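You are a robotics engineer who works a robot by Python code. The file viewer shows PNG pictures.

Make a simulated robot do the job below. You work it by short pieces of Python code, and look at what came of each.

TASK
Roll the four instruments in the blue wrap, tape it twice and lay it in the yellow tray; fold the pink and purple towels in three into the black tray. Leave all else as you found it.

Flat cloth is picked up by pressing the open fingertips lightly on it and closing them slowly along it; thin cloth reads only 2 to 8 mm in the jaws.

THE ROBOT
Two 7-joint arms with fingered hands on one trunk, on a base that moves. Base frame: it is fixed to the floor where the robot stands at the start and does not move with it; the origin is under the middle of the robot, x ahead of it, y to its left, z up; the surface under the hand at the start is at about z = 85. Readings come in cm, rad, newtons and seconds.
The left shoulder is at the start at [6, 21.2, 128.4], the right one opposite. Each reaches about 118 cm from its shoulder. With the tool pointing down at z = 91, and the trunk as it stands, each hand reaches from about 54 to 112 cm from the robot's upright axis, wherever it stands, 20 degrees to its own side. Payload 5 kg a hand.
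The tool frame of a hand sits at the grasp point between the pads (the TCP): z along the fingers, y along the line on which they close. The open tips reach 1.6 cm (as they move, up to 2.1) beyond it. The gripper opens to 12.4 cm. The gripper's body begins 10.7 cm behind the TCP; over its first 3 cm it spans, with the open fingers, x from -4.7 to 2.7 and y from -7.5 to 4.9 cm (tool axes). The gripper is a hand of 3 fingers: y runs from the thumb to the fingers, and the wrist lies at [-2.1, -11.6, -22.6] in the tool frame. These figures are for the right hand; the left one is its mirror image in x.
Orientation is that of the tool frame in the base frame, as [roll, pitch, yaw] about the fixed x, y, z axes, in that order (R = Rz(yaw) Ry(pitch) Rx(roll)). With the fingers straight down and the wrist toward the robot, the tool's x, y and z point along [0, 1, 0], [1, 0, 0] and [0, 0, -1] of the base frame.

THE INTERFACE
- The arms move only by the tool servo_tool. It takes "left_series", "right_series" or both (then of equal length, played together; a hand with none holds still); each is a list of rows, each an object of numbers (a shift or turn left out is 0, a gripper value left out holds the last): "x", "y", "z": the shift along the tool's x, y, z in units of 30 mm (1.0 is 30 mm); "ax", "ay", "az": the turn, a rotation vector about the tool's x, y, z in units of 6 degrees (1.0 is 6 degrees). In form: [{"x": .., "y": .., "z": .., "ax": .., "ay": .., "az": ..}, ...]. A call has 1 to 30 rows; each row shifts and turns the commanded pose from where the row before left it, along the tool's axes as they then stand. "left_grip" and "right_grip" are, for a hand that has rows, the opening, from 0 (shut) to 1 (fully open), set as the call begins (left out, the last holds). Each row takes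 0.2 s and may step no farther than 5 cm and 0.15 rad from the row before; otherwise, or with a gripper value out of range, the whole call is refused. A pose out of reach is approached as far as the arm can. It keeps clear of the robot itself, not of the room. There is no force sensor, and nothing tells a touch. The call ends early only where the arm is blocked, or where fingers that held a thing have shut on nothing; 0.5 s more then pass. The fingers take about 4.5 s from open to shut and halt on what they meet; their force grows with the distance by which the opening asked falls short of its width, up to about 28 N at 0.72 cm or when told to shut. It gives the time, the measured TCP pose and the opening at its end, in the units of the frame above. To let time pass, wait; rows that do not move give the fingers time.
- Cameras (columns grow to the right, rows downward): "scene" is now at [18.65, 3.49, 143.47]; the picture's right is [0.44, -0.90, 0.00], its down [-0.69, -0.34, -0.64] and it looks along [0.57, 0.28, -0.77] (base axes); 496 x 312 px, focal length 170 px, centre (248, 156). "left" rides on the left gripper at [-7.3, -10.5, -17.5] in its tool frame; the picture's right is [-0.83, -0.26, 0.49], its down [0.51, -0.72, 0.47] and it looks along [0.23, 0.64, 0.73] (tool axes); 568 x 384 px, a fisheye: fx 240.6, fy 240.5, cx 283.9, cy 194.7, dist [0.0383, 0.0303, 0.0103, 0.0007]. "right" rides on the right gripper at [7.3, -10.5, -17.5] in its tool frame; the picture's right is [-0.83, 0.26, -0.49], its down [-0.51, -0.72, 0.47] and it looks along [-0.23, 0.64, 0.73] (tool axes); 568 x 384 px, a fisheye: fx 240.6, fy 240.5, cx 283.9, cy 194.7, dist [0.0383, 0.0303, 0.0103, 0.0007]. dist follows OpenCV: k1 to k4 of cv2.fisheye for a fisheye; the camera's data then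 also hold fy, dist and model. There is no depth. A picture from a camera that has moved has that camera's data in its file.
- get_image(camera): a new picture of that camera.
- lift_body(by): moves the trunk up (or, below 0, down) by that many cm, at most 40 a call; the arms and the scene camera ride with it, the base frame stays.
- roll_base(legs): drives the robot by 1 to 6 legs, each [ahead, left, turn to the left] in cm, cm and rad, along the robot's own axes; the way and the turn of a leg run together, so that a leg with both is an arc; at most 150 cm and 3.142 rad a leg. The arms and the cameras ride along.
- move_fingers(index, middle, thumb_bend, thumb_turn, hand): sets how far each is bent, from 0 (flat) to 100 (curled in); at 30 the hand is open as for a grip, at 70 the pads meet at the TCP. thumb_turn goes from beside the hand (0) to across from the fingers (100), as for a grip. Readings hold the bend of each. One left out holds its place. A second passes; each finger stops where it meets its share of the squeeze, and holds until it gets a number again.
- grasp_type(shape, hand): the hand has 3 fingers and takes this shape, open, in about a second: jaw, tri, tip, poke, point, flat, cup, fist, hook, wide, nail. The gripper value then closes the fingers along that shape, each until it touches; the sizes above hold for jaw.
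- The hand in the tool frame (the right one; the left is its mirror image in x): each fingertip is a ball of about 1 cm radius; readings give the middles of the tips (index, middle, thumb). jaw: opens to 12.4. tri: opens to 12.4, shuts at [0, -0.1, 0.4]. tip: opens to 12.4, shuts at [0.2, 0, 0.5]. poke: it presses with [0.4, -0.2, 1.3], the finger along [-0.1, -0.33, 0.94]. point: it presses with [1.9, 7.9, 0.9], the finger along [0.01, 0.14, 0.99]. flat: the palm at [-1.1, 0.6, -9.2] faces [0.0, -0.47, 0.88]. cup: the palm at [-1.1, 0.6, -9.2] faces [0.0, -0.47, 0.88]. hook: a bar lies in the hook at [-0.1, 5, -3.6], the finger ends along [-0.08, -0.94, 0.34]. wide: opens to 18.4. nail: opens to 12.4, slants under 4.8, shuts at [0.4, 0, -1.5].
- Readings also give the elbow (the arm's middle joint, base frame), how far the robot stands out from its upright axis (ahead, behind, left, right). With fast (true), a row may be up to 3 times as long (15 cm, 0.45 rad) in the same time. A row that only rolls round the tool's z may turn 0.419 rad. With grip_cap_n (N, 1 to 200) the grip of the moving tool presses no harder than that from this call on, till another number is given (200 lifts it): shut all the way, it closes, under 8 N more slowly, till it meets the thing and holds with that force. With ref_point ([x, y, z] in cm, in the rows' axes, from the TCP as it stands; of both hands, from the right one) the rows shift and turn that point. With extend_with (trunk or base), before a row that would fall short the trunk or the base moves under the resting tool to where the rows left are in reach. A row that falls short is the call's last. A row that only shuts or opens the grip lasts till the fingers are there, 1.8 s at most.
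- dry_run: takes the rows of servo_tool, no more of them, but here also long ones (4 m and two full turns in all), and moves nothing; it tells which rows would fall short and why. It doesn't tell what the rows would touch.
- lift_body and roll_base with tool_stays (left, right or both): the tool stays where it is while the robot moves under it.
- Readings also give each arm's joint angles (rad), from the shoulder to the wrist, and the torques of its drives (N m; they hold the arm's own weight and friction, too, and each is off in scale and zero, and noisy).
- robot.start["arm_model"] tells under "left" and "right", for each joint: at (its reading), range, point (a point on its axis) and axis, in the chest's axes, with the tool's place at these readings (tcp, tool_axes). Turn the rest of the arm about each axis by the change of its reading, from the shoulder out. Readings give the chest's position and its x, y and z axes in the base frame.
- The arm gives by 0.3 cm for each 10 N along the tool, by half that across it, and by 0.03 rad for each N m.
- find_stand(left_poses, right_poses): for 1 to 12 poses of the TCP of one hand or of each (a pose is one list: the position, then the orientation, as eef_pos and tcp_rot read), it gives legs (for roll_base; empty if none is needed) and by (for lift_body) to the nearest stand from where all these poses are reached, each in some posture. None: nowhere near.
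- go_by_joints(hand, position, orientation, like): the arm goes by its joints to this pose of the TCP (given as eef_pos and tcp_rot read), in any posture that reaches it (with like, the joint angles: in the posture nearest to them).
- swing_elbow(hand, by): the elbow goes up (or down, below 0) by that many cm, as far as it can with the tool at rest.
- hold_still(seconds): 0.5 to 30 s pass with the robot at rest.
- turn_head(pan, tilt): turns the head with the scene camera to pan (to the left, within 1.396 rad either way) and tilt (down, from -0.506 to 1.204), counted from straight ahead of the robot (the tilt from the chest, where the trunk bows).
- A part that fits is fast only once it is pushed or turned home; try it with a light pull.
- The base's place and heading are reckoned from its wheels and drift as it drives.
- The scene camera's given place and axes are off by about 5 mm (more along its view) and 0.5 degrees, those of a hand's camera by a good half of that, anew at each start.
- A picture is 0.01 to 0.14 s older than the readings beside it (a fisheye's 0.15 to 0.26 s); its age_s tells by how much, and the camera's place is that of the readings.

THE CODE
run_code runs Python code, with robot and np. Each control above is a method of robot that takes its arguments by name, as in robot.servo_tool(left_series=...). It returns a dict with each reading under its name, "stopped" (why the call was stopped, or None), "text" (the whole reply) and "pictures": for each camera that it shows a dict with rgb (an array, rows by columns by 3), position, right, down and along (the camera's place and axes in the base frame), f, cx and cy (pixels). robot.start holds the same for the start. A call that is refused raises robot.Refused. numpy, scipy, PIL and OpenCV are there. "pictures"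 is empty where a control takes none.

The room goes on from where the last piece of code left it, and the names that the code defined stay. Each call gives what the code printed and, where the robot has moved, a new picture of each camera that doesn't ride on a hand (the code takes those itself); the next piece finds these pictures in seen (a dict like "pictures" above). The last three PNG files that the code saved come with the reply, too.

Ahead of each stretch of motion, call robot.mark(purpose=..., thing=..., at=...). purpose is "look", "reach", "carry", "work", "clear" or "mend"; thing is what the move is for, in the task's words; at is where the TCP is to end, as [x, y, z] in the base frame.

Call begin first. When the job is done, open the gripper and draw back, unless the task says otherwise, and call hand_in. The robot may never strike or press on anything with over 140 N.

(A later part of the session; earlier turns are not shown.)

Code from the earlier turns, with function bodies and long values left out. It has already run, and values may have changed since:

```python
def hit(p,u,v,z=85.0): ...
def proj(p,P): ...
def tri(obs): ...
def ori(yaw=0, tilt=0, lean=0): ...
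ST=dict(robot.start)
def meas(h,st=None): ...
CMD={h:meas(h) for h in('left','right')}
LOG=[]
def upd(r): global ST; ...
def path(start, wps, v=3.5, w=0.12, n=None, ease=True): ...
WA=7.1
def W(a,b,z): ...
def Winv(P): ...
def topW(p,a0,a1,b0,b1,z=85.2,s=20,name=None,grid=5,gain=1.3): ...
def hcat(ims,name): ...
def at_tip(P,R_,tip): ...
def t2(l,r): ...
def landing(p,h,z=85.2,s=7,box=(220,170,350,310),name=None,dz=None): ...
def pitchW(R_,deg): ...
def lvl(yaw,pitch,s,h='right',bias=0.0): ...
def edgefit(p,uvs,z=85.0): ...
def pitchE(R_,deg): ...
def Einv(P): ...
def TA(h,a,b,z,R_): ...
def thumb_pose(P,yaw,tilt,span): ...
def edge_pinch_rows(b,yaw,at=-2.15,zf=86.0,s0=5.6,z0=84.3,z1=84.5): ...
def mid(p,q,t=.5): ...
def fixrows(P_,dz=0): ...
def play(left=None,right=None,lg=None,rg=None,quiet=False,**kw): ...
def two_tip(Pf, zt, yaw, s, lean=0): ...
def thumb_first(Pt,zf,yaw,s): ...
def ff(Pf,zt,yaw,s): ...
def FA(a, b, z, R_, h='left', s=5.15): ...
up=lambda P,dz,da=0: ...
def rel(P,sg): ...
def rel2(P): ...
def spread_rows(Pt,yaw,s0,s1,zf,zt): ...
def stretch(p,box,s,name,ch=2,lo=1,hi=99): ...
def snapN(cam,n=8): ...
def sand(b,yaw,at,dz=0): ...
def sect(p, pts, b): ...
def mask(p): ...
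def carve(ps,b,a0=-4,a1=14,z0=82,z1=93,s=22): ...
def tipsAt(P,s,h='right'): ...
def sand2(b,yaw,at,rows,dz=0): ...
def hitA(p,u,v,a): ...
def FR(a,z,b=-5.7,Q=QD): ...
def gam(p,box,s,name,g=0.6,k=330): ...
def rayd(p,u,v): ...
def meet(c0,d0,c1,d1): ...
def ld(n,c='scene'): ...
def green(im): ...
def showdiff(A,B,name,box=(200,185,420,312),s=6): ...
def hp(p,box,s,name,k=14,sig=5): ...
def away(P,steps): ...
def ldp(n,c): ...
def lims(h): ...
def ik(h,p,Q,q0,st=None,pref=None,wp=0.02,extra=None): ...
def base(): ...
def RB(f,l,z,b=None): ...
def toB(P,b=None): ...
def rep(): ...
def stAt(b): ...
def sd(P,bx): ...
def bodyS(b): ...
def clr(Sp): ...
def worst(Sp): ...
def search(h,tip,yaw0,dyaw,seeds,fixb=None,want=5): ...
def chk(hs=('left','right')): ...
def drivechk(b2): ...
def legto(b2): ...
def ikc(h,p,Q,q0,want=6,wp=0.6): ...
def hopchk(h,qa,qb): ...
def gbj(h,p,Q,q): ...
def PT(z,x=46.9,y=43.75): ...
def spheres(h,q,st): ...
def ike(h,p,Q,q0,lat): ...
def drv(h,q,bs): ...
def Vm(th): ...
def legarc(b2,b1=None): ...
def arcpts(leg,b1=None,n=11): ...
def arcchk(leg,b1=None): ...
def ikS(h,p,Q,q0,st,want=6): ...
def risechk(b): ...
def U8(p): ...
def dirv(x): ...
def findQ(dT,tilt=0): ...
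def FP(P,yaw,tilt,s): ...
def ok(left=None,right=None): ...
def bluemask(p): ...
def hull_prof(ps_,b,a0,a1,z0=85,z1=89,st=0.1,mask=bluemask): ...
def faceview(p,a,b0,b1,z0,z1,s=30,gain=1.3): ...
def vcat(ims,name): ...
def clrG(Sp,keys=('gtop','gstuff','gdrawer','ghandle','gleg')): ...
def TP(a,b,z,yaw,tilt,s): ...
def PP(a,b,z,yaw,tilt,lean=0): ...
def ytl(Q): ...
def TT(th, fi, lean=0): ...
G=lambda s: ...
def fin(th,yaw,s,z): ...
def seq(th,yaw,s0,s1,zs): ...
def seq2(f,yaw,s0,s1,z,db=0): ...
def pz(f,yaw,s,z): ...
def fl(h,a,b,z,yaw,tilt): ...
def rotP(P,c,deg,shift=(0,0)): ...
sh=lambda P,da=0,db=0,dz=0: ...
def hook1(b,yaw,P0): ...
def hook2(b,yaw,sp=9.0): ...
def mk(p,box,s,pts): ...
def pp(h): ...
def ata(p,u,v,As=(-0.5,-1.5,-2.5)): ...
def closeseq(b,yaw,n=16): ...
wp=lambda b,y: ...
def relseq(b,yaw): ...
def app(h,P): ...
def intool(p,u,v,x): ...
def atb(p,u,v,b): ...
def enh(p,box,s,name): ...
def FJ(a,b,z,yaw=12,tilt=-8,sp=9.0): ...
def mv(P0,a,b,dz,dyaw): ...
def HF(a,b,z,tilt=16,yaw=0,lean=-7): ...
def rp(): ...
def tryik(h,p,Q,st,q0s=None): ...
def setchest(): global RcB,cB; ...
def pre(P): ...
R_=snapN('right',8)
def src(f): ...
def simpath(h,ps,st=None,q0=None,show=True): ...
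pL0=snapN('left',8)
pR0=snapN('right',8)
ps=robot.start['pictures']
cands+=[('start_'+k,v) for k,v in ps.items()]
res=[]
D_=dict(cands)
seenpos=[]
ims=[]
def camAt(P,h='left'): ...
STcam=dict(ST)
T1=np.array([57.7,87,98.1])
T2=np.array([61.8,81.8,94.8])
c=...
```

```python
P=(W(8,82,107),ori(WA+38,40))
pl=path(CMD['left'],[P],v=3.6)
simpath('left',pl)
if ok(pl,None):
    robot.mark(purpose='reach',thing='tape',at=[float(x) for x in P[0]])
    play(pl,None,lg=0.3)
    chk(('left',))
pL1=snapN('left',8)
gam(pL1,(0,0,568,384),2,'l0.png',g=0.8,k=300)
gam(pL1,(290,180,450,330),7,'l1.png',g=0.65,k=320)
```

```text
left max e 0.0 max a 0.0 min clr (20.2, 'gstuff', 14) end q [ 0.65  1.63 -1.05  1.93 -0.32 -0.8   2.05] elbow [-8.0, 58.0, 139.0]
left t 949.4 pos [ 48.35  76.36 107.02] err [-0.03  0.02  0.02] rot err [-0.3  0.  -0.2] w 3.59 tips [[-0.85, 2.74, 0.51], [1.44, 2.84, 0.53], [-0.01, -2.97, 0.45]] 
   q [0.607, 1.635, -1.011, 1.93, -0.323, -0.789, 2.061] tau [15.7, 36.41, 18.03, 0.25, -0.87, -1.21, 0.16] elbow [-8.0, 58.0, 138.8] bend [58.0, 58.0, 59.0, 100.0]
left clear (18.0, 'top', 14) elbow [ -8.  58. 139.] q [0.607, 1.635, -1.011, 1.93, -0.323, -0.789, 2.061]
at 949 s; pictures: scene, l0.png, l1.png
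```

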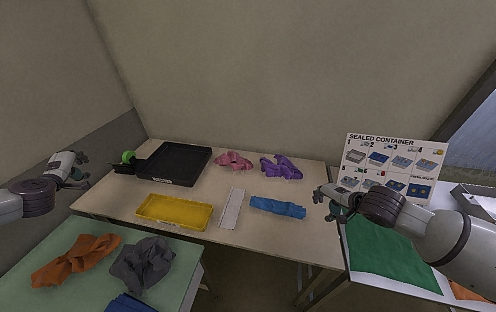

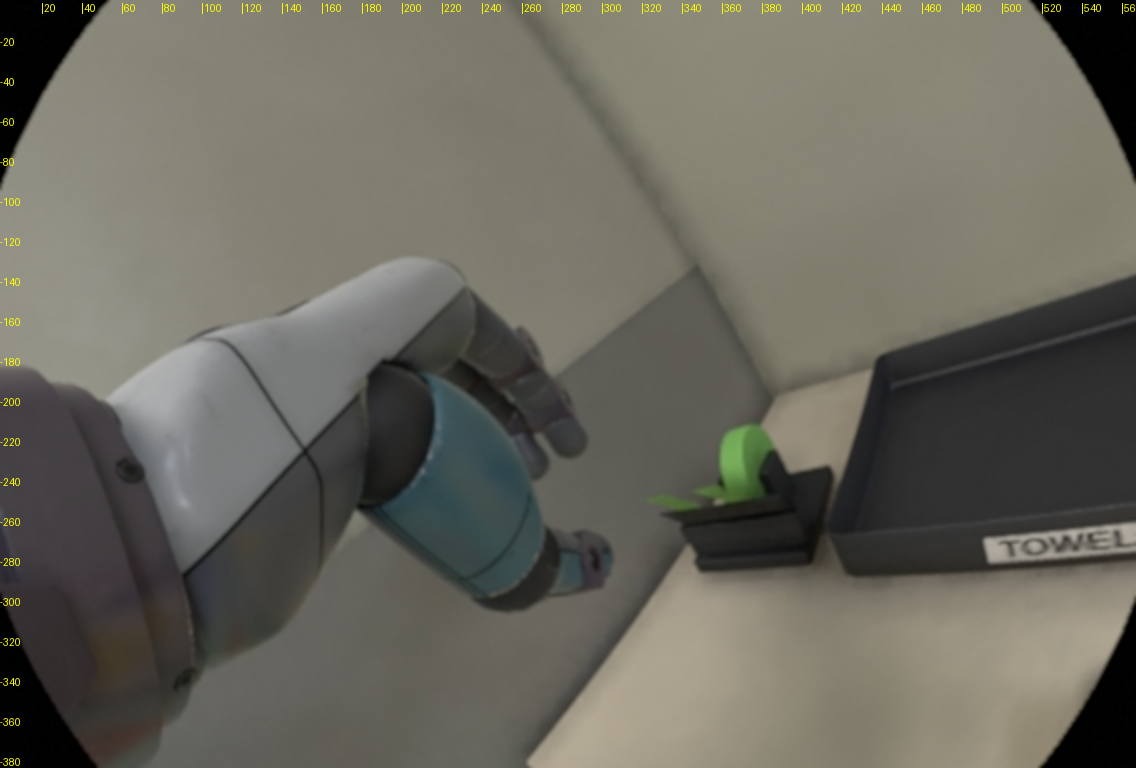

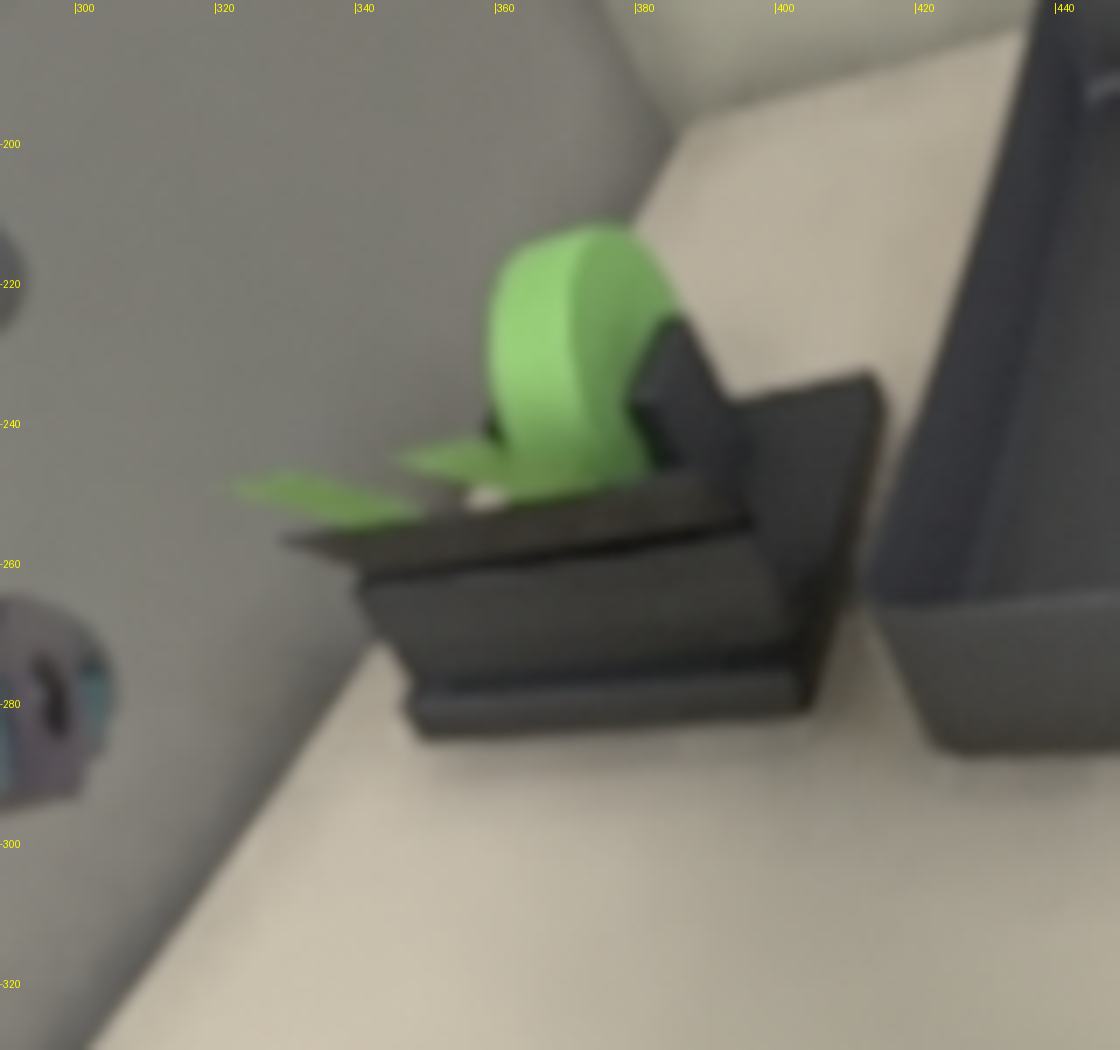

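```python
pS1=snapN('scene',16)
gam(pS1,(100,140,150,185),20,'s1.png',g=0.6,k=330)
gam(ps['left'],(150,255,235,335),12,'l2.png',g=0.65,k=320)
gam(R_,(315,10,365,70),16,'r2.png',g=0.65,k=320)
```

```text
at 949 s; pictures: s1.png, l2.png, r2.png
```

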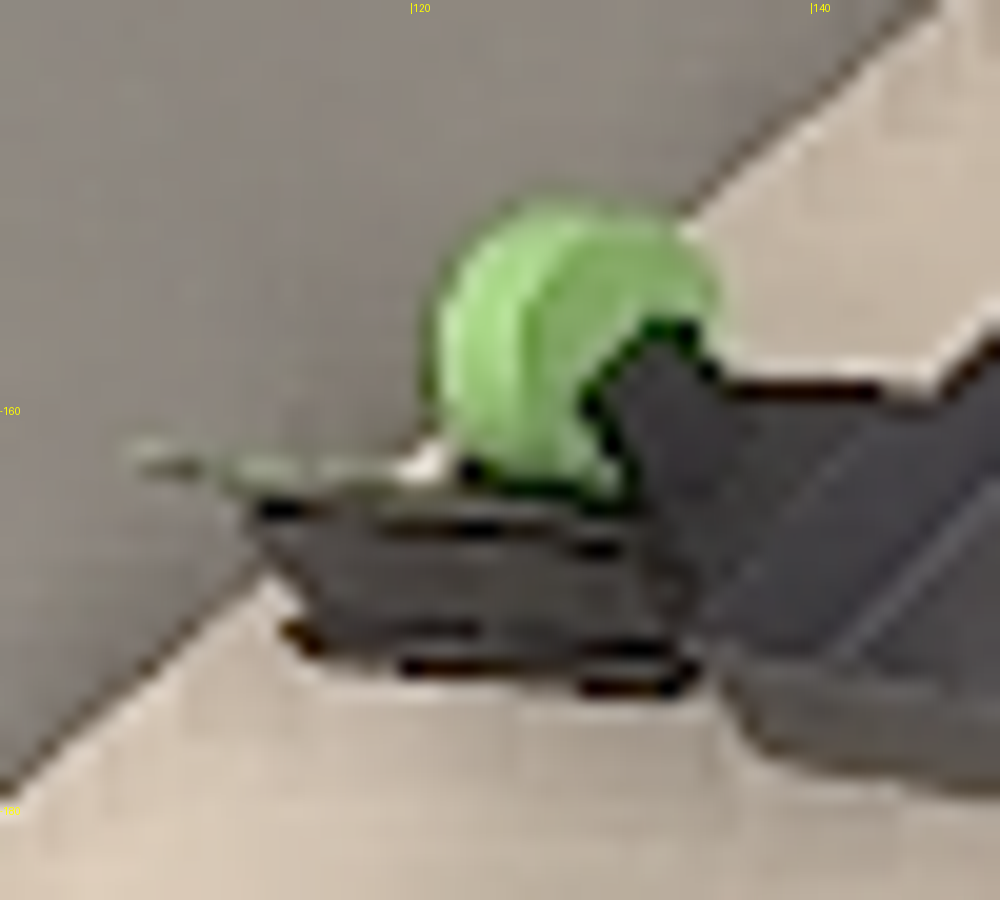

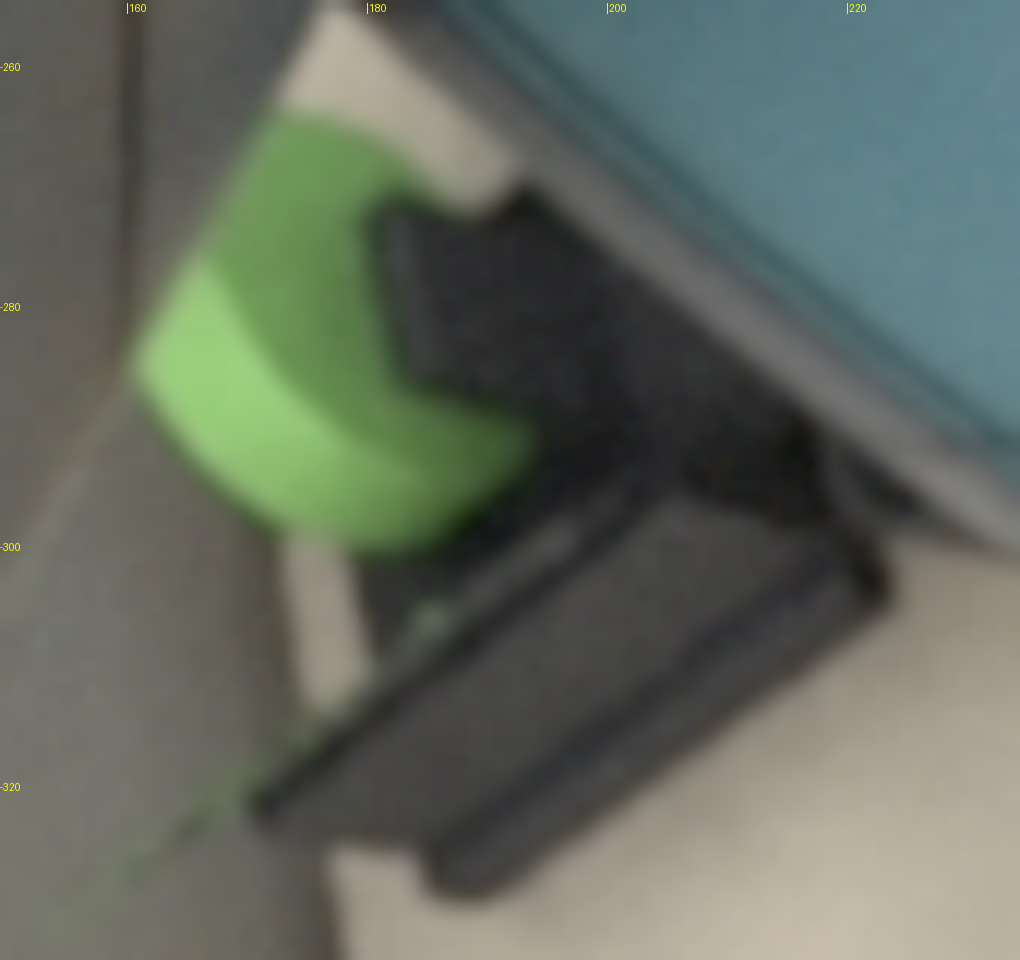

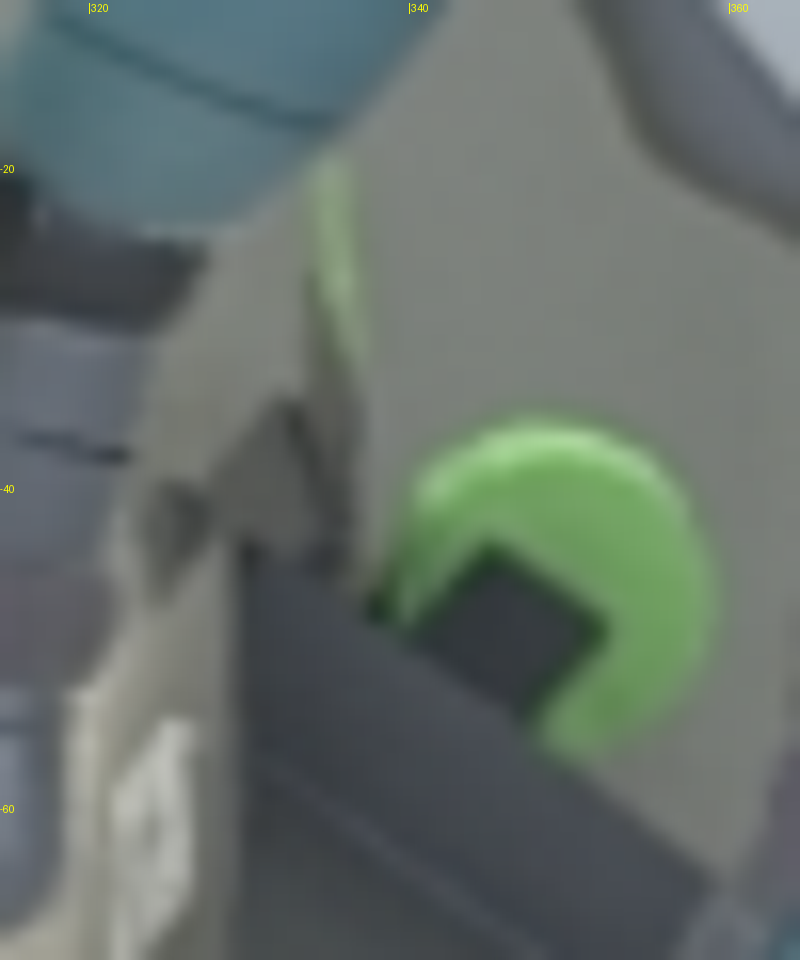

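```python
sl=ps['left']
f=lambda X:np.round(Winv(X),2)
print('FL',f(hit(pL1,349,285)),f(hit(sl,189,329)),f(hit(pS1,114.5,172)))
print('FR',f(hit(pL1,404.5,281)),f(hit(sl,223.5,304)),f(hit(pS1,134,174)))
print('BR',f(hit(pL1,416,238)),f(hit(pL1,413.5,233,86.2)))
for nm,o in dict(wallTL=[(pL1,340,263),(sl,170.5,322),(R_,332.3,34.5)],wallTR=[(pL1,396.5,255),(sl,205,295)],
   ledgeL=[(pL1,329,256.5),(sl,162,327),(R_,333.8,25)],
   s1tip=[(pL1,326,248.5),(sl,155,331),(pS1,107,162.3),(R_,335,19)],
   s2tip=[(pL1,351,244),(pS1,114,163),(R_,335,19)],
   rolltop=[(pL1,371,211),(pS1,128,150)]).items():
    X,r=tri(o);print(nm,f(X),r)
for (u,v) in [(321,249),(331,247),(345,245),(358,242),(350,252.5),(339,254.5),(329,256.5),(389,247)]:
    print((u,v),[f(hit(pL1,u,v,z)).tolist() for z in (92,95,98,101)])
```

```text
FL [23.56 95.92 85.  ] [22.66 96.9  85.  ] [25.05 95.94 85.  ]
FR [24.45 84.08 85.  ] [23.65 85.1  85.  ] [26.04 83.75 85.  ]
BR [36.29 85.06 85.  ] [36.49 85.21 86.2 ]
wallTL [23.67 95.33 90.83] [0.4  0.62 0.27]
wallTR [23.   82.39 92.45] [0.32 0.32]
ledgeL [21.51 94.01 94.46] [0.17 0.47 0.42]
s1tip [20.28 91.2  97.24] [0.43 1.45 1.69 0.21]
s2tip [20.14 85.43 97.85] [0.72 1.05 0.39]
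rolltop [35.8  91.54 93.78] [0.1 0.1]
(321, 249) [[27.36, 101.78, 92.0], [23.2, 96.62, 95.0], [19.03, 91.46, 98.0], [14.87, 86.3, 101.0]]
(331, 247) [[27.66, 99.02, 92.0], [23.46, 94.24, 95.0], [19.25, 89.46, 98.0], [15.05, 84.68, 101.0]]
(345, 245) [[27.74, 95.26, 92.0], [23.53, 91.0, 95.0], [19.31, 86.74, 98.0], [15.09, 82.48, 101.0]]
(358, 242) [[28.15, 92.25, 92.0], [23.88, 88.41, 95.0], [19.6, 84.56, 98.0], [15.33, 80.72, 101.0]]
(350, 252.5) [[25.17, 92.57, 92.0], [21.31, 88.68, 95.0], [17.45, 84.79, 98.0], [13.59, 80.91, 101.0]]
(339, 254.5) [[24.89, 95.09, 92.0], [21.07, 90.86, 95.0], [17.25, 86.62, 98.0], [13.42, 82.38, 101.0]]
(329, 256.5) [[24.54, 97.48, 92.0], [20.77, 92.92, 95.0], [16.99, 88.35, 98.0], [13.22, 83.79, 101.0]]
(389, 247) [[25.44, 84.49, 92.0], [21.54, 81.71, 95.0], [17.64, 78.94, 98.0], [13.74, 76.17, 101.0]]
at 949 s; pictures: none, as the robot has not moved
```

```python
pR0=snapN('right',16)
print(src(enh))
gam(pR0,(115,85,265,250),7,'r1.png',g=1.0,k=330)
I=topW(U8(pR0),12,29,-15,20,z=86.6,s=34,name='r2.png',grid=5,gain=1.3)
gam(pS1,(243,188,313,226),16,'s1.png',g=0.8,k=380)
```

```text
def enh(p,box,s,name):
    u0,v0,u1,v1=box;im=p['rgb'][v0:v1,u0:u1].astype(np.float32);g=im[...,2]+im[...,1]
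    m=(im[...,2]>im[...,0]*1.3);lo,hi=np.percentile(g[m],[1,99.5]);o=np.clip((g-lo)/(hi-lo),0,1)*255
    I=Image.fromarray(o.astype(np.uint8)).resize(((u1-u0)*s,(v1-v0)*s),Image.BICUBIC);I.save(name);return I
at 949 s; pictures: r1.png, r2.png, s1.png
```

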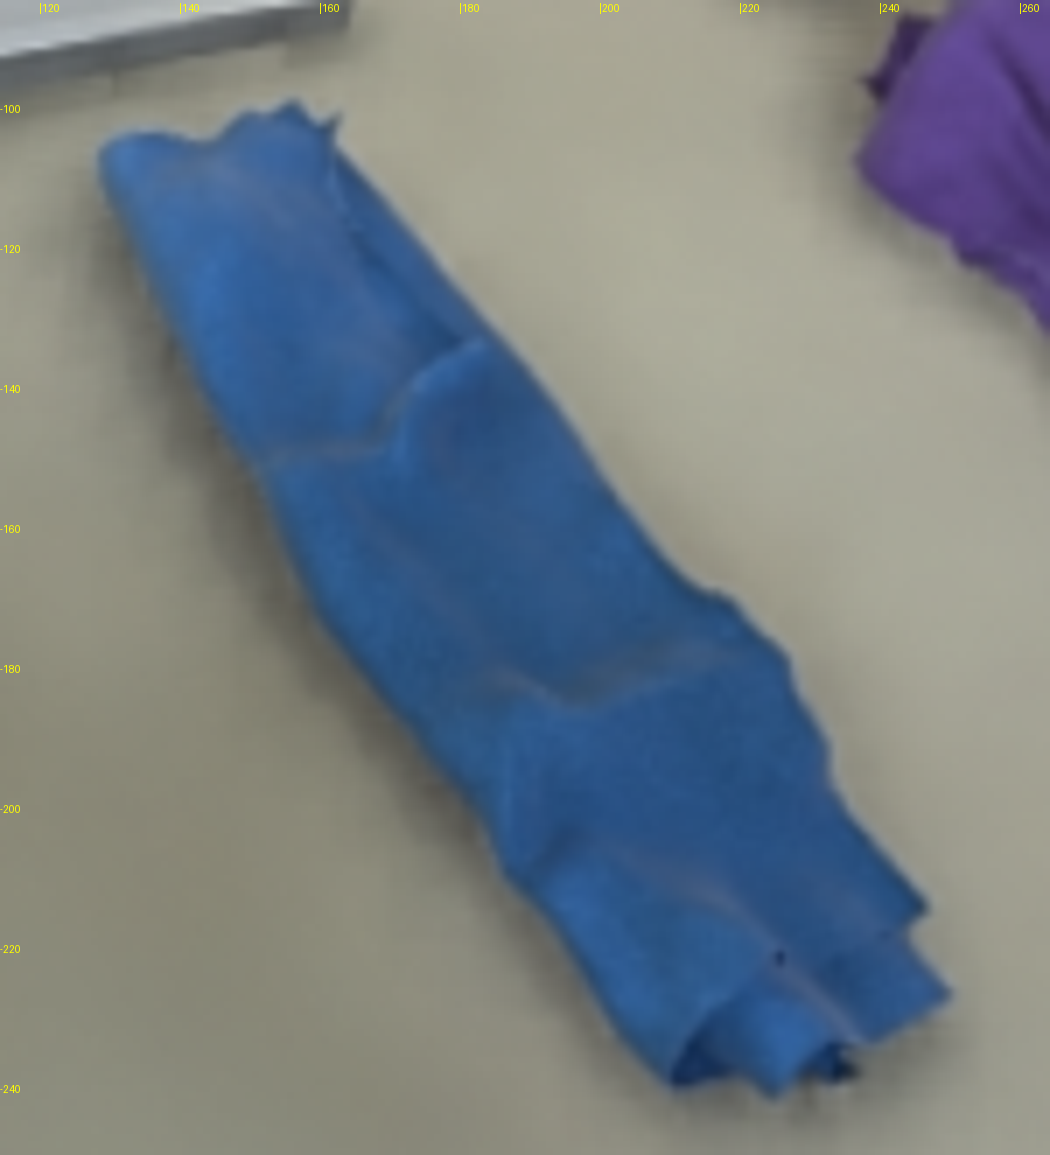

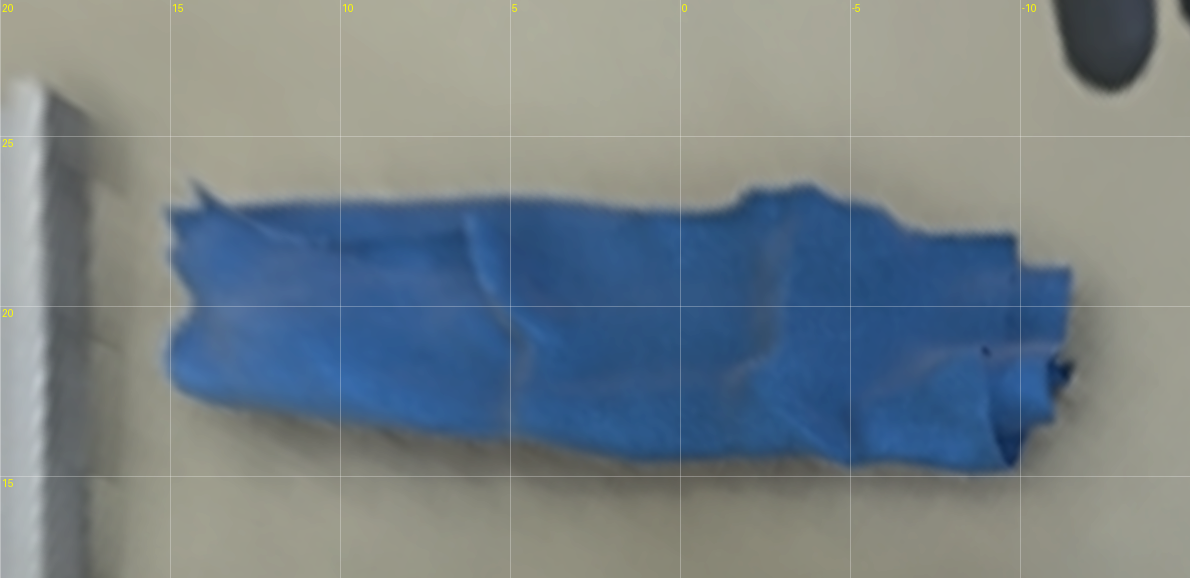

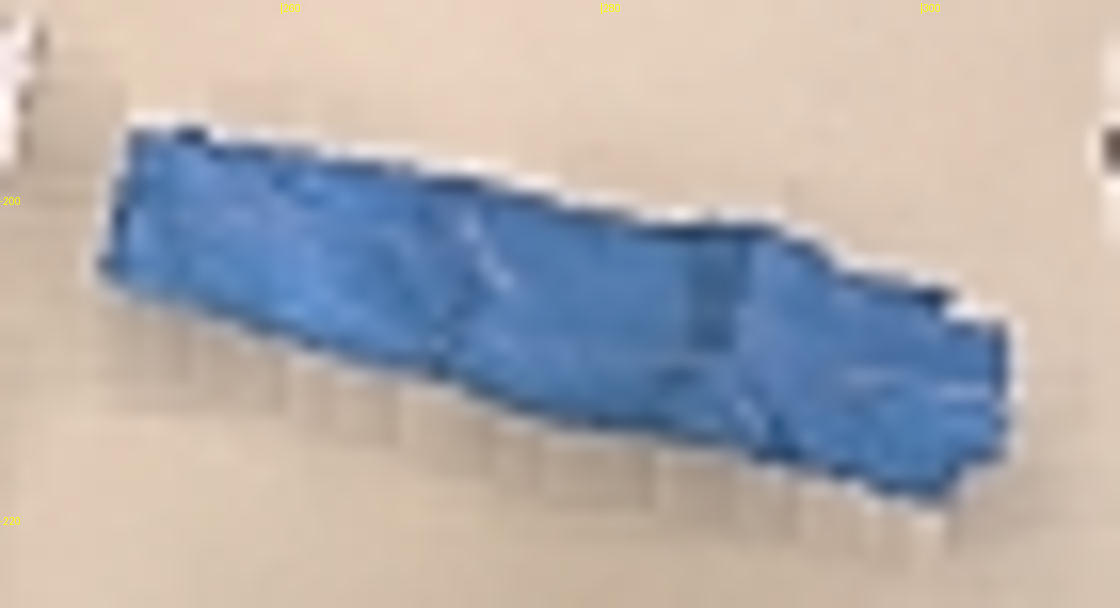

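```python
last=None
for l in LOG:
    for h in('left','right'):
        if l.get(h+'_shape') in('tip','nail','tri','poke'):
            s=(h,l[h+'_shape'],l[h+'_gripper_width'],l[h+'_fingertips'],l[h+'_bend'])
            if s[:3]!=last:print(l['time'],s)
            last=s[:3]
last=None;c=0
for l in LOG:
    if l.get('left_shape')=='jaw' and l['left_gripper_width']<0.3 and c<4:print(l['left_fingertips'],l['left_bend']);c+=1
```

```text
.34, -0.38, -5.59], [0.3, -2.6, -1.74]], [71.0, 93.0, 50.0, 100.0])
594.5 ('left', 'nail', 2.98, [[-0.44, 2.55, -1.48], [1.34, -0.43, -5.75], [-0.25, -2.62, -1.61]], [71.0, 93.0, 50.0, 100.0])
594.5 ('right', 'nail', 0.49, [[0.68, 0.91, -1.48], [-1.29, -0.49, -6.7], [0.28, -1.69, -1.69]], [75.0, 99.0, 50.0, 100.0])
595.7 ('left', 'nail', 2.98, [[-0.44, 2.55, -1.48], [1.34, -0.43, -5.75], [-0.25, -2.62, -1.61]], [71.0, 93.0, 50.0, 100.0])
595.7 ('right', 'nail', 0.48, [[0.65, 0.98, -1.45], [-1.31, -0.35, -7.08], [0.28, -1.69, -1.69]], [75.0, 100.0, 50.0, 100.0])
596.6 ('left', 'nail', 2.98, [[-0.44, 2.55, -1.48], [1.34, -0.43, -5.75], [-0.25, -2.62, -1.61]], [71.0, 93.0, 50.0, 100.0])
596.6 ('right', 'nail', 0.42, [[0.65, 0.98, -1.45], [-1.32, -0.49, -6.55], [0.32, -1.76, -1.76]], [75.0, 98.0, 50.0, 100.0])
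598.0 ('left', 'nail', 2.98, [[-0.44, 2.55, -1.48], [1.34, -0.43, -5.75], [-0.25, -2.62, -1.61]], [71.0, 93.0, 50.0, 100.0])
598.0 ('right', 'nail', 0.36, [[0.65, 0.98, -1.45], [-1.29, -0.33, -6.79], [0.27, -1.73, -1.65]], [75.0, 99.0, 50.0, 100.0])
599.6 ('left', 'nail', 2.98, [[-0.44, 2.55, -1.48], [1.34, -0.43, -5.75], [-0.25, -2.62, -1.61]], [71.0, 93.0, 50.0, 100.0])
599.6 ('right', 'nail', 0.34, [[0.65, 0.98, -1.45], [-1.23, -0.43, -6.58], [0.32, -1.69, -1.57]], [75.0, 98.0, 50.0, 100.0])
601.6 ('left', 'nail', 2.98, [[-0.44, 2.55, -1.48], [1.34, -0.43, -5.75], [-0.25, -2.62, -1.61]], [71.0, 93.0, 50.0, 100.0])
601.6 ('right', 'nail', 0.35, [[0.65, 0.98, -1.45], [-1.23, -0.43, -6.58], [0.32, -1.69, -1.57]], [75.0, 98.0, 50.0, 100.0])
603.5 ('left', 'nail', 2.98, [[-0.44, 2.55, -1.48], [1.34, -0.43, -5.75], [-0.25, -2.62, -1.61]], [71.0, 93.0, 50.0, 100.0])
603.5 ('right', 'nail', 0.38, [[0.65, 0.98, -1.45], [-1.17, -0.31, -6.9], [0.29, -1.75, -1.67]], [75.0, 100.0, 50.0, 100.0])
606.0 ('left', 'nail', 2.98, [[-0.44, 2.55, -1.48], [1.34, -0.43, -5.75], [-0.26, -2.58, -1.73]], [71.0, 93.0, 50.0, 100.0])
606.0 ('right', 'nail', 0.38, [[0.65, 0.98, -1.45], [-1.12, -0.38, -6.49], [0.29, -1.75, -1.67]], [75.0, 97.0, 50.0, 100.0])
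609.4 ('left', 'nail', 2.98, [[-0.44, 2.55, -1.48], [1.34, -0.43, -5.75], [-0.26, -2.58, -1.73]], [71.0, 93.0, 50.0, 100.0])
609.4 ('right', 'nail', 0.44, [[0.53, 0.95, -1.46], [-1.18, -0.37, -6.35], [0.29, -1.75, -1.67]], [75.0, 97.0, 50.0, 100.0])
612.0 ('left', 'nail', 3.35, [[-0.43, 2.73, -1.55], [1.34, -0.43, -5.75], [-0.28, -2.66, -1.77]], [70.0, 93.0, 50.0, 100.0])
612.0 ('right', 'nail', 0.44, [[0.53, 0.95, -1.46], [-1.18, -0.37, -6.35], [0.29, -1.75, -1.67]], [75.0, 97.0, 50.0, 100.0])
613.5 ('left', 'nail', 3.35, [[-0.32, 2.64, -1.45], [1.34, -0.43, -5.75], [-0.28, -2.66, -1.77]], [71.0, 93.0, 50.0, 100.0])
613.5 ('right', 'nail', 0.44, [[0.53, 0.95, -1.46], [-1.18, -0.37, -6.35], [0.29, -1.75, -1.67]], [75.0, 97.0, 50.0, 100.0])
615.6 ('left', 'nail', 1.07, [[-0.64, 1.38, -1.58], [1.32, -0.51, -5.97], [-0.26, -1.44, -1.82]], [74.0, 95.0, 50.0, 100.0])
615.6 ('right', 'nail', 0.44, [[0.53, 0.95, -1.46], [-1.18, -0.37, -6.35], [0.29, -1.75, -1.67]], [75.0, 97.0, 50.0, 100.0])
617.1 ('left', 'nail', 0.83, [[-0.62, 1.26, -1.48], [1.29, -0.42, -6.59], [-0.28, -1.61, -1.75]], [74.0, 98.0, 50.0, 100.0])
617.1 ('right', 'nail', 0.44, [[0.53, 0.95, -1.46], [-1.18, -0.37, -6.35], [0.29, -1.75, -1.67]], [75.0, 97.0, 50.0, 100.0])
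619.1 ('left', 'nail', 0.69, [[-0.63, 1.32, -1.45], [1.3, -0.24, -6.94], [-0.35, -1.48, -1.7]], [74.0, 100.0, 50.0, 100.0])
619.1 ('right', 'nail', 0.44, [[0.53, 0.95, -1.46], [-1.18, -0.37, -6.35], [0.29, -1.75, -1.67]], [75.0, 97.0, 50.0, 100.0])
621.9 ('left', 'nail', 0.68, [[-0.63, 1.32, -1.45], [1.3, -0.24, -6.94], [-0.27, -1.65, -1.52]], [74.0, 100.0, 50.0, 100.0])
621.9 ('right', 'nail', 0.44, [[0.53, 0.95, -1.46], [-1.18, -0.37, -6.35], [0.29, -1.75, -1.67]], [75.0, 97.0, 50.0, 100.0])
623.6 ('left', 'nail', 0.69, [[-0.63, 1.32, -1.45], [1.28, -0.41, -6.69], [-0.27, -1.65, -1.52]], [74.0, 98.0, 50.0, 100.0])
623.6 ('right', 'nail', 0.44, [[0.53, 0.95, -1.46], [-1.18, -0.37, -6.35], [0.29, -1.75, -1.67]], [75.0, 97.0, 50.0, 100.0])
627.8 ('left', 'nail', 0.69, [[-0.63, 1.32, -1.45], [1.28, -0.41, -6.69], [-0.27, -1.65, -1.52]], [74.0, 98.0, 50.0, 100.0])
627.8 ('right', 'nail', 0.44, [[0.53, 0.95, -1.46], [-1.18, -0.37, -6.35], [0.29, -1.75, -1.67]], [75.0, 97.0, 50.0, 100.0])
631.2 ('left', 'nail', 0.69, [[-0.63, 1.32, -1.45], [1.28, -0.41, -6.69], [-0.27, -1.65, -1.52]], [74.0, 98.0, 50.0, 100.0])
631.2 ('right', 'nail', 0.44, [[0.53, 0.95, -1.46], [-1.18, -0.37, -6.35], [0.29, -1.75, -1.67]], [75.0, 97.0, 50.0, 100.0])
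634.4 ('left', 'nail', 0.7, [[-0.64, 1.28, -1.41], [1.25, -0.44, -6.42], [-0.27, -1.65, -1.52]], [74.0, 97.0, 50.0, 100.0])
634.4 ('right', 'nail', 0.44, [[0.53, 0.95, -1.46], [-1.18, -0.37, -6.35], [0.29, -1.75, -1.67]], [75.0, 97.0, 50.0, 100.0])
637.4 ('left', 'nail', 0.7, [[-0.64, 1.28, -1.41], [1.25, -0.44, -6.42], [-0.27, -1.65, -1.52]], [74.0, 97.0, 50.0, 100.0])
637.4 ('right', 'nail', 0.44, [[0.53, 0.95, -1.46], [-1.18, -0.37, -6.35], [0.29, -1.75, -1.67]], [75.0, 97.0, 50.0, 100.0])
641.9 ('left', 'nail', 0.66, [[-0.64, 1.28, -1.41], [1.25, -0.44, -6.42], [-0.27, -1.65, -1.52]], [74.0, 97.0, 50.0, 100.0])
641.9 ('right', 'nail', 0.44, [[0.53, 0.95, -1.46], [-1.18, -0.37, -6.35], [0.29, -1.75, -1.67]], [75.0, 97.0, 50.0, 100.0])
643.4 ('left', 'nail', 0.66, [[-0.64, 1.28, -1.41], [1.25, -0.44, -6.42], [-0.27, -1.65, -1.52]], [74.0, 97.0, 50.0, 100.0])
643.4 ('right', 'nail', 0.44, [[0.53, 0.95, -1.46], [-1.18, -0.37, -6.35], [0.29, -1.75, -1.67]], [75.0, 97.0, 50.0, 100.0])
645.3 ('left', 'nail', 2.11, [[-0.54, 2.11, -1.45], [1.33, -0.4, -5.7], [-0.24, -2.26, -1.54]], [72.0, 93.0, 50.0, 100.0])
645.3 ('right', 'nail', 0.44, [[0.53, 0.95, -1.46], [-1.18, -0.37, -6.35], [0.29, -1.75, -1.67]], [75.0, 97.0, 50.0, 100.0])
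647.0 ('left', 'nail', 2.11, [[-0.54, 2.11, -1.45], [1.33, -0.4, -5.7], [-0.24, -2.26, -1.54]], [72.0, 93.0, 50.0, 100.0])
647.0 ('right', 'nail', 0.44, [[0.53, 0.95, -1.46], [-1.18, -0.37, -6.35], [0.29, -1.75, -1.67]], [75.0, 97.0, 50.0, 100.0])
659.7 ('right', 'nail', 0.38, [[0.63, 0.93, -1.38], [-1.22, -0.46, -6.66], [0.28, -1.7, -1.7]], [75.0, 98.0, 50.0, 100.0])
662.6 ('right', 'nail', 2.3, [[0.54, 2.1, -1.42], [-1.16, -0.54, -5.76], [0.26, -2.17, -1.68]], [72.0, 93.0, 50.0, 100.0])
665.6 ('right', 'tip', 12.22, [[0.1, 6.97, 0.33], [-1.16, -0.54, -5.76], [0.11, -7.11, 0.29]], [30.0, 93.0, 31.0, 97.0])
668.6 ('right', 'tip', 3.09, [[0.2, 2.49, 0.57], [-1.28, -0.38, -5.65], [-0.03, -2.63, 0.38]], [60.0, 93.0, 60.0, 100.0])
669.7 ('right', 'tip', 3.15, [[0.2, 2.49, 0.57], [-1.28, -0.38, -5.65], [-0.03, -2.65, 0.25]], [60.0, 93.0, 60.0, 100.0])
673.4 ('right', 'tip', 0.0, [[0.41, 0.36, 0.44], [-1.2, -0.26, -7.15], [-0.27, -0.78, 0.33]], [69.0, 100.0, 70.0, 100.0])
677.2 ('right', 'tip', 3.67, [[0.12, 3.01, 0.57], [-1.29, -0.38, -5.61], [0.01, -3.01, 0.32]], [56.0, 93.0, 57.0, 100.0])
678.5 ('right', 'tip', 3.99, [[0.12, 2.86, 0.53], [-1.29, -0.38, -5.61], [-0.02, -2.91, 0.28]], [57.0, 93.0, 57.0, 100.0])
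680.2 ('right', 'tip', 0.79, [[0.39, 0.91, 0.36], [-1.22, -0.25, -7.12], [0.01, -0.79, 0.07]], [70.0, 100.0, 68.0, 100.0])
681.6 ('right', 'tip', 0.45, [[0.49, 0.59, 0.39], [-1.22, -0.25, -7.12], [0.05, -0.67, 0.1]], [71.0, 100.0, 69.0, 100.0])
683.0 ('right', 'tip', 0.0, [[0.34, 0.86, 0.68], [-1.3, -0.5, -6.08], [-0.13, -0.75, 0.36]], [68.0, 95.0, 70.0, 100.0])
687.1 ('right', 'tip', 0.01, [[0.43, 0.85, 0.49], [-1.32, -0.53, -6.44], [-0.04, -0.91, 0.26]], [69.0, 97.0, 69.0, 100.0])
691.4 ('right', 'tip', 0.0, [[0.5, 0.82, 0.64], [-1.32, -0.53, -6.44], [-0.2, -0.75, 0.37]], [69.0, 97.0, 71.0, 100.0])
[[-0.76, 0.42, 0.53], [1.51, 0.26, 0.41], [0.04, -0.84, 0.42]] [70.0, 72.0, 70.0, 100.0]
[[-0.76, 0.42, 0.53], [1.54, 0.36, 0.4], [0.12, -1.05, 0.35]] [69.0, 71.0, 70.0, 100.0]
[[-0.9, 0.63, 0.53], [1.49, 0.41, 0.45], [0.01, -0.75, 0.44]] [70.0, 71.0, 70.0, 100.0]
[[-0.9, 0.63, 0.53], [1.49, 0.41, 0.45], [0.01, -0.75, 0.44]] [70.0, 71.0, 70.0, 100.0]
at 949 s; pictures: none, as the robot has not moved
```

```python
Qg=ori(WA+4.5,33)
tip2=W(19.6,85.7,97.8);tip1=W(19.4,91.0,97.7)
Ppre=(tip2-5*Qg[:,2],Qg)
print(Winv(Ppre[0]))
pl=path(CMD['left'],[Ppre],v=3,w=0.1)
q=np.array(ST['left_joint angles'])
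for P in pl+[(tip2+2*Qg[:,2],Qg)]:
    q,e,a,pts=ik('left',P[0],P[1],q);print(q.round(2),round(e,2),pts[3].round())
print(ok(pl+[(tip2-2*Qg[:,2],Qg),(tip2+2*Qg[:,2],Qg)],None))
```

```text
[ 16.88519953  85.48634057 101.99335284]
[ 0.61  1.63 -1.01  1.9  -0.35 -0.74  2.07] 0.0 [ -8.  58. 138.]
[ 0.61  1.61 -1.    1.85 -0.4  -0.62  2.08] 0.0 [ -7.  58. 138.]
[ 0.62  1.59 -1.    1.78 -0.46 -0.48  2.11] 0.0 [ -7.  58. 137.]
[ 0.63  1.56 -0.98  1.7  -0.56 -0.34  2.16] 0.0 [ -6.  58. 136.]
[ 0.62  1.52 -0.94  1.61 -0.74 -0.2   2.29] 0.0 [ -5.  59. 134.]
[ 0.27  1.42 -0.48  1.52 -0.82 -0.01  2.25] 0.0 [ -5.  58. 130.]
[ 0.3   1.34 -0.41  1.43 -0.83  0.16  2.15] 0.0 [ -4.  58. 126.]
[ 0.33  1.3  -0.4   1.38 -0.84  0.25  2.12] 0.0 [ -3.  57. 125.]
[ 0.47  1.13 -0.45  1.21 -0.91  0.31  2.04] 0.0 [  2.  56. 119.]
True
at 949 s; pictures: scene
```

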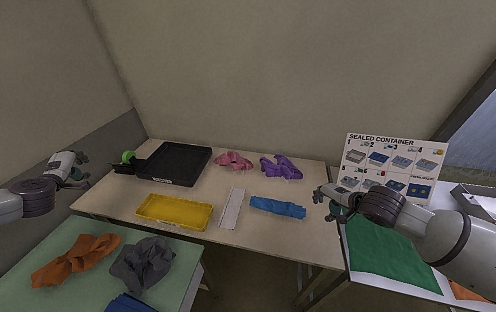

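```python
pl=path(CMD['left'],[Ppre],n=13)
if ok(pl,None):
    robot.mark(purpose='reach',thing='tape',at=[float(x) for x in tip2+1.2*Qg[:,2]])
    upd(robot.grasp_type(shape='tip',hand='left'))
    play(pl,None,lg=0.27)
    chk(('left',))
pL2=snapN('left',12)
gam(pL2,(0,0,568,384),2,'l0.png',g=0.8,k=300)
gam(pL2,(230,180,390,340),7,'l1.png',g=0.65,k=320)
```

```text
left t 953.7 pos [ 56.72  81.   102.03] err [-0.01  0.03  0.04] rot err [-0.   0.  -0.2] w 3.2 tips [[-0.1, 2.57, 0.52], [1.18, -0.44, -5.73], [0.03, -2.82, 0.3]] 
   q [0.22, 1.134, -0.065, 1.379, -1.297, 0.415, 2.377] tau [20.25, 42.92, 17.25, 5.98, 0.6, -1.33, 0.4] elbow [-2.6, 54.89, 117.9] bend [58.0, 93.0, 59.0, 100.0]
left clear (13.5, 'top', 12) elbow [ -3.  55. 118.] q [0.22, 1.134, -0.065, 1.379, -1.297, 0.415, 2.377]
at 954 s; pictures: scene, l0.png, l1.png
```

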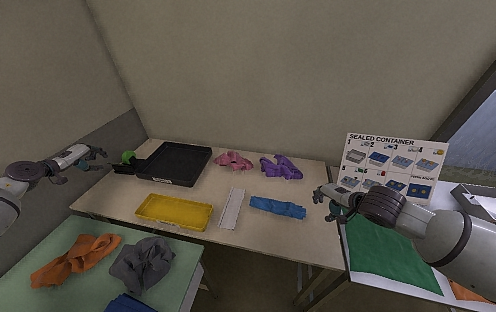

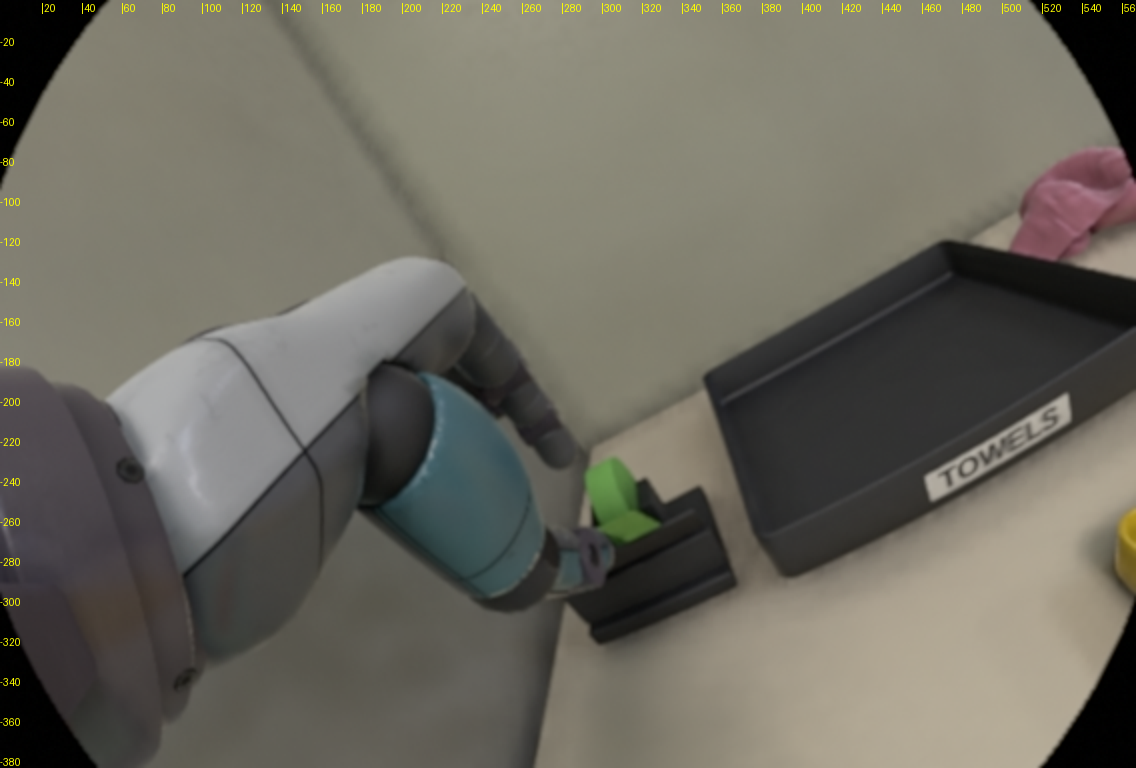

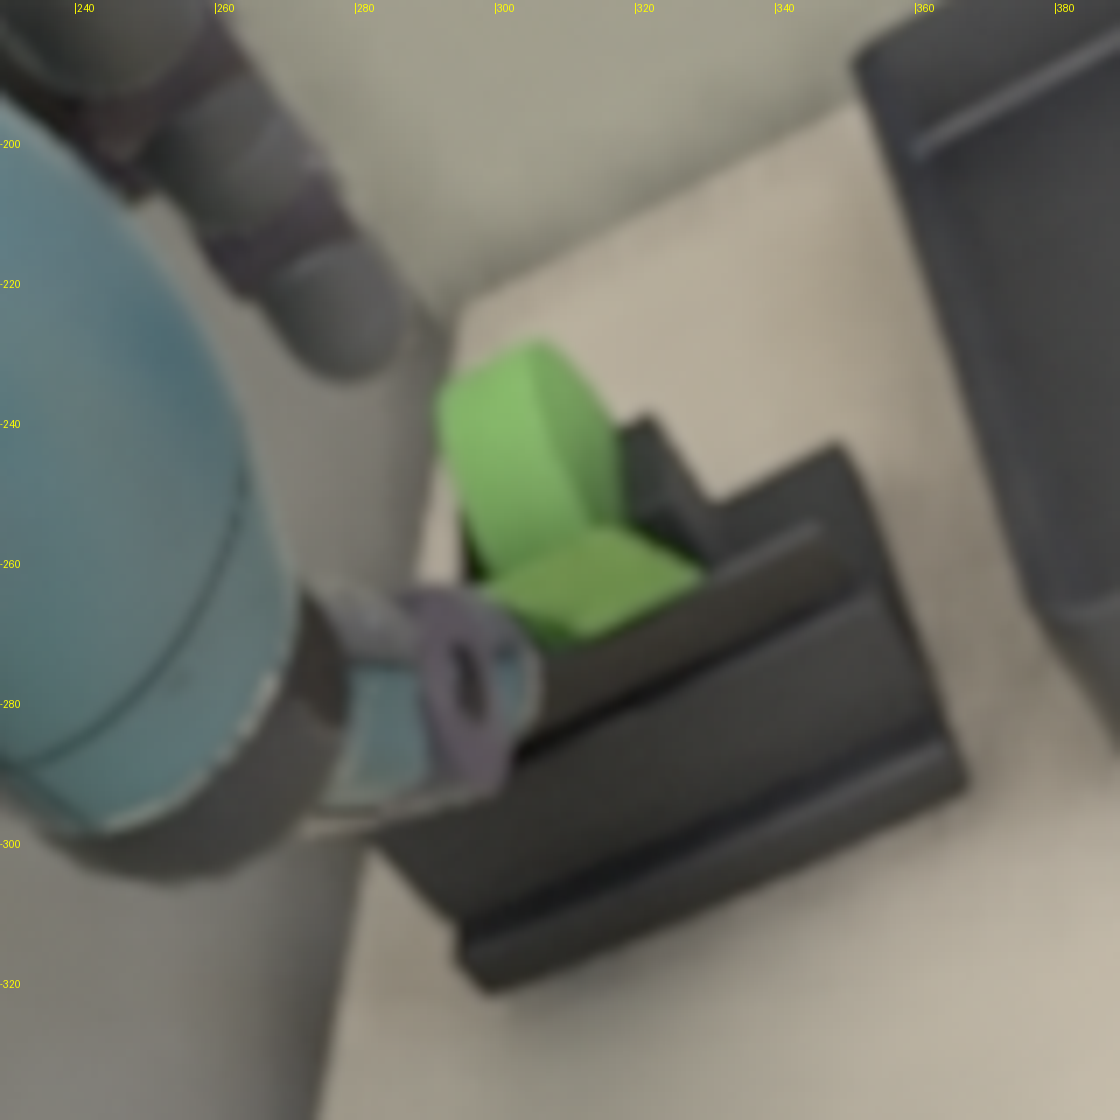

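```python
for nm,o in dict(FL=[(pL1,349,285),(pL2,299,321.5)],FR=[(pL1,404.5,281),(pL2,367.5,291.5)],BR=[(pL1,413.5,232.5),(pL2,349,242.5)],
  wallTR=[(pL1,396.5,255),(pL2,354,263.5)],ledgeR=[(pL1,388,246.5),(pL2,345.5,254)],
  s2L=[(pL1,344.5,245),(pL2,297,263)],s2R=[(pL1,357,242),(pL2,315,254)]).items():
    X,r=tri(o);print(nm,f(X),r)
gam(pL1,(315,230,400,270),14,'l1.png',g=0.8,k=380)
gam(pL2,(285,240,355,290),16,'l2.png',g=0.8,k=380)
```

```text
FL [21.26 93.23 87.35] [0.11 0.11]
FR [22.62 82.81 86.74] [0.14 0.14]
BR [33.44 83.57 88.2 ] [0.21 0.21]
wallTR [23.31 82.46 91.7 ] [0.18 0.18]
ledgeR [22.43 82.5  94.24] [0.15 0.15]
s2L [19.04 86.56 98.13] [0.07 0.07]
s2R [19.22 84.41 98.15] [0.12 0.12]
at 954 s; pictures: l1.png, l2.png
```

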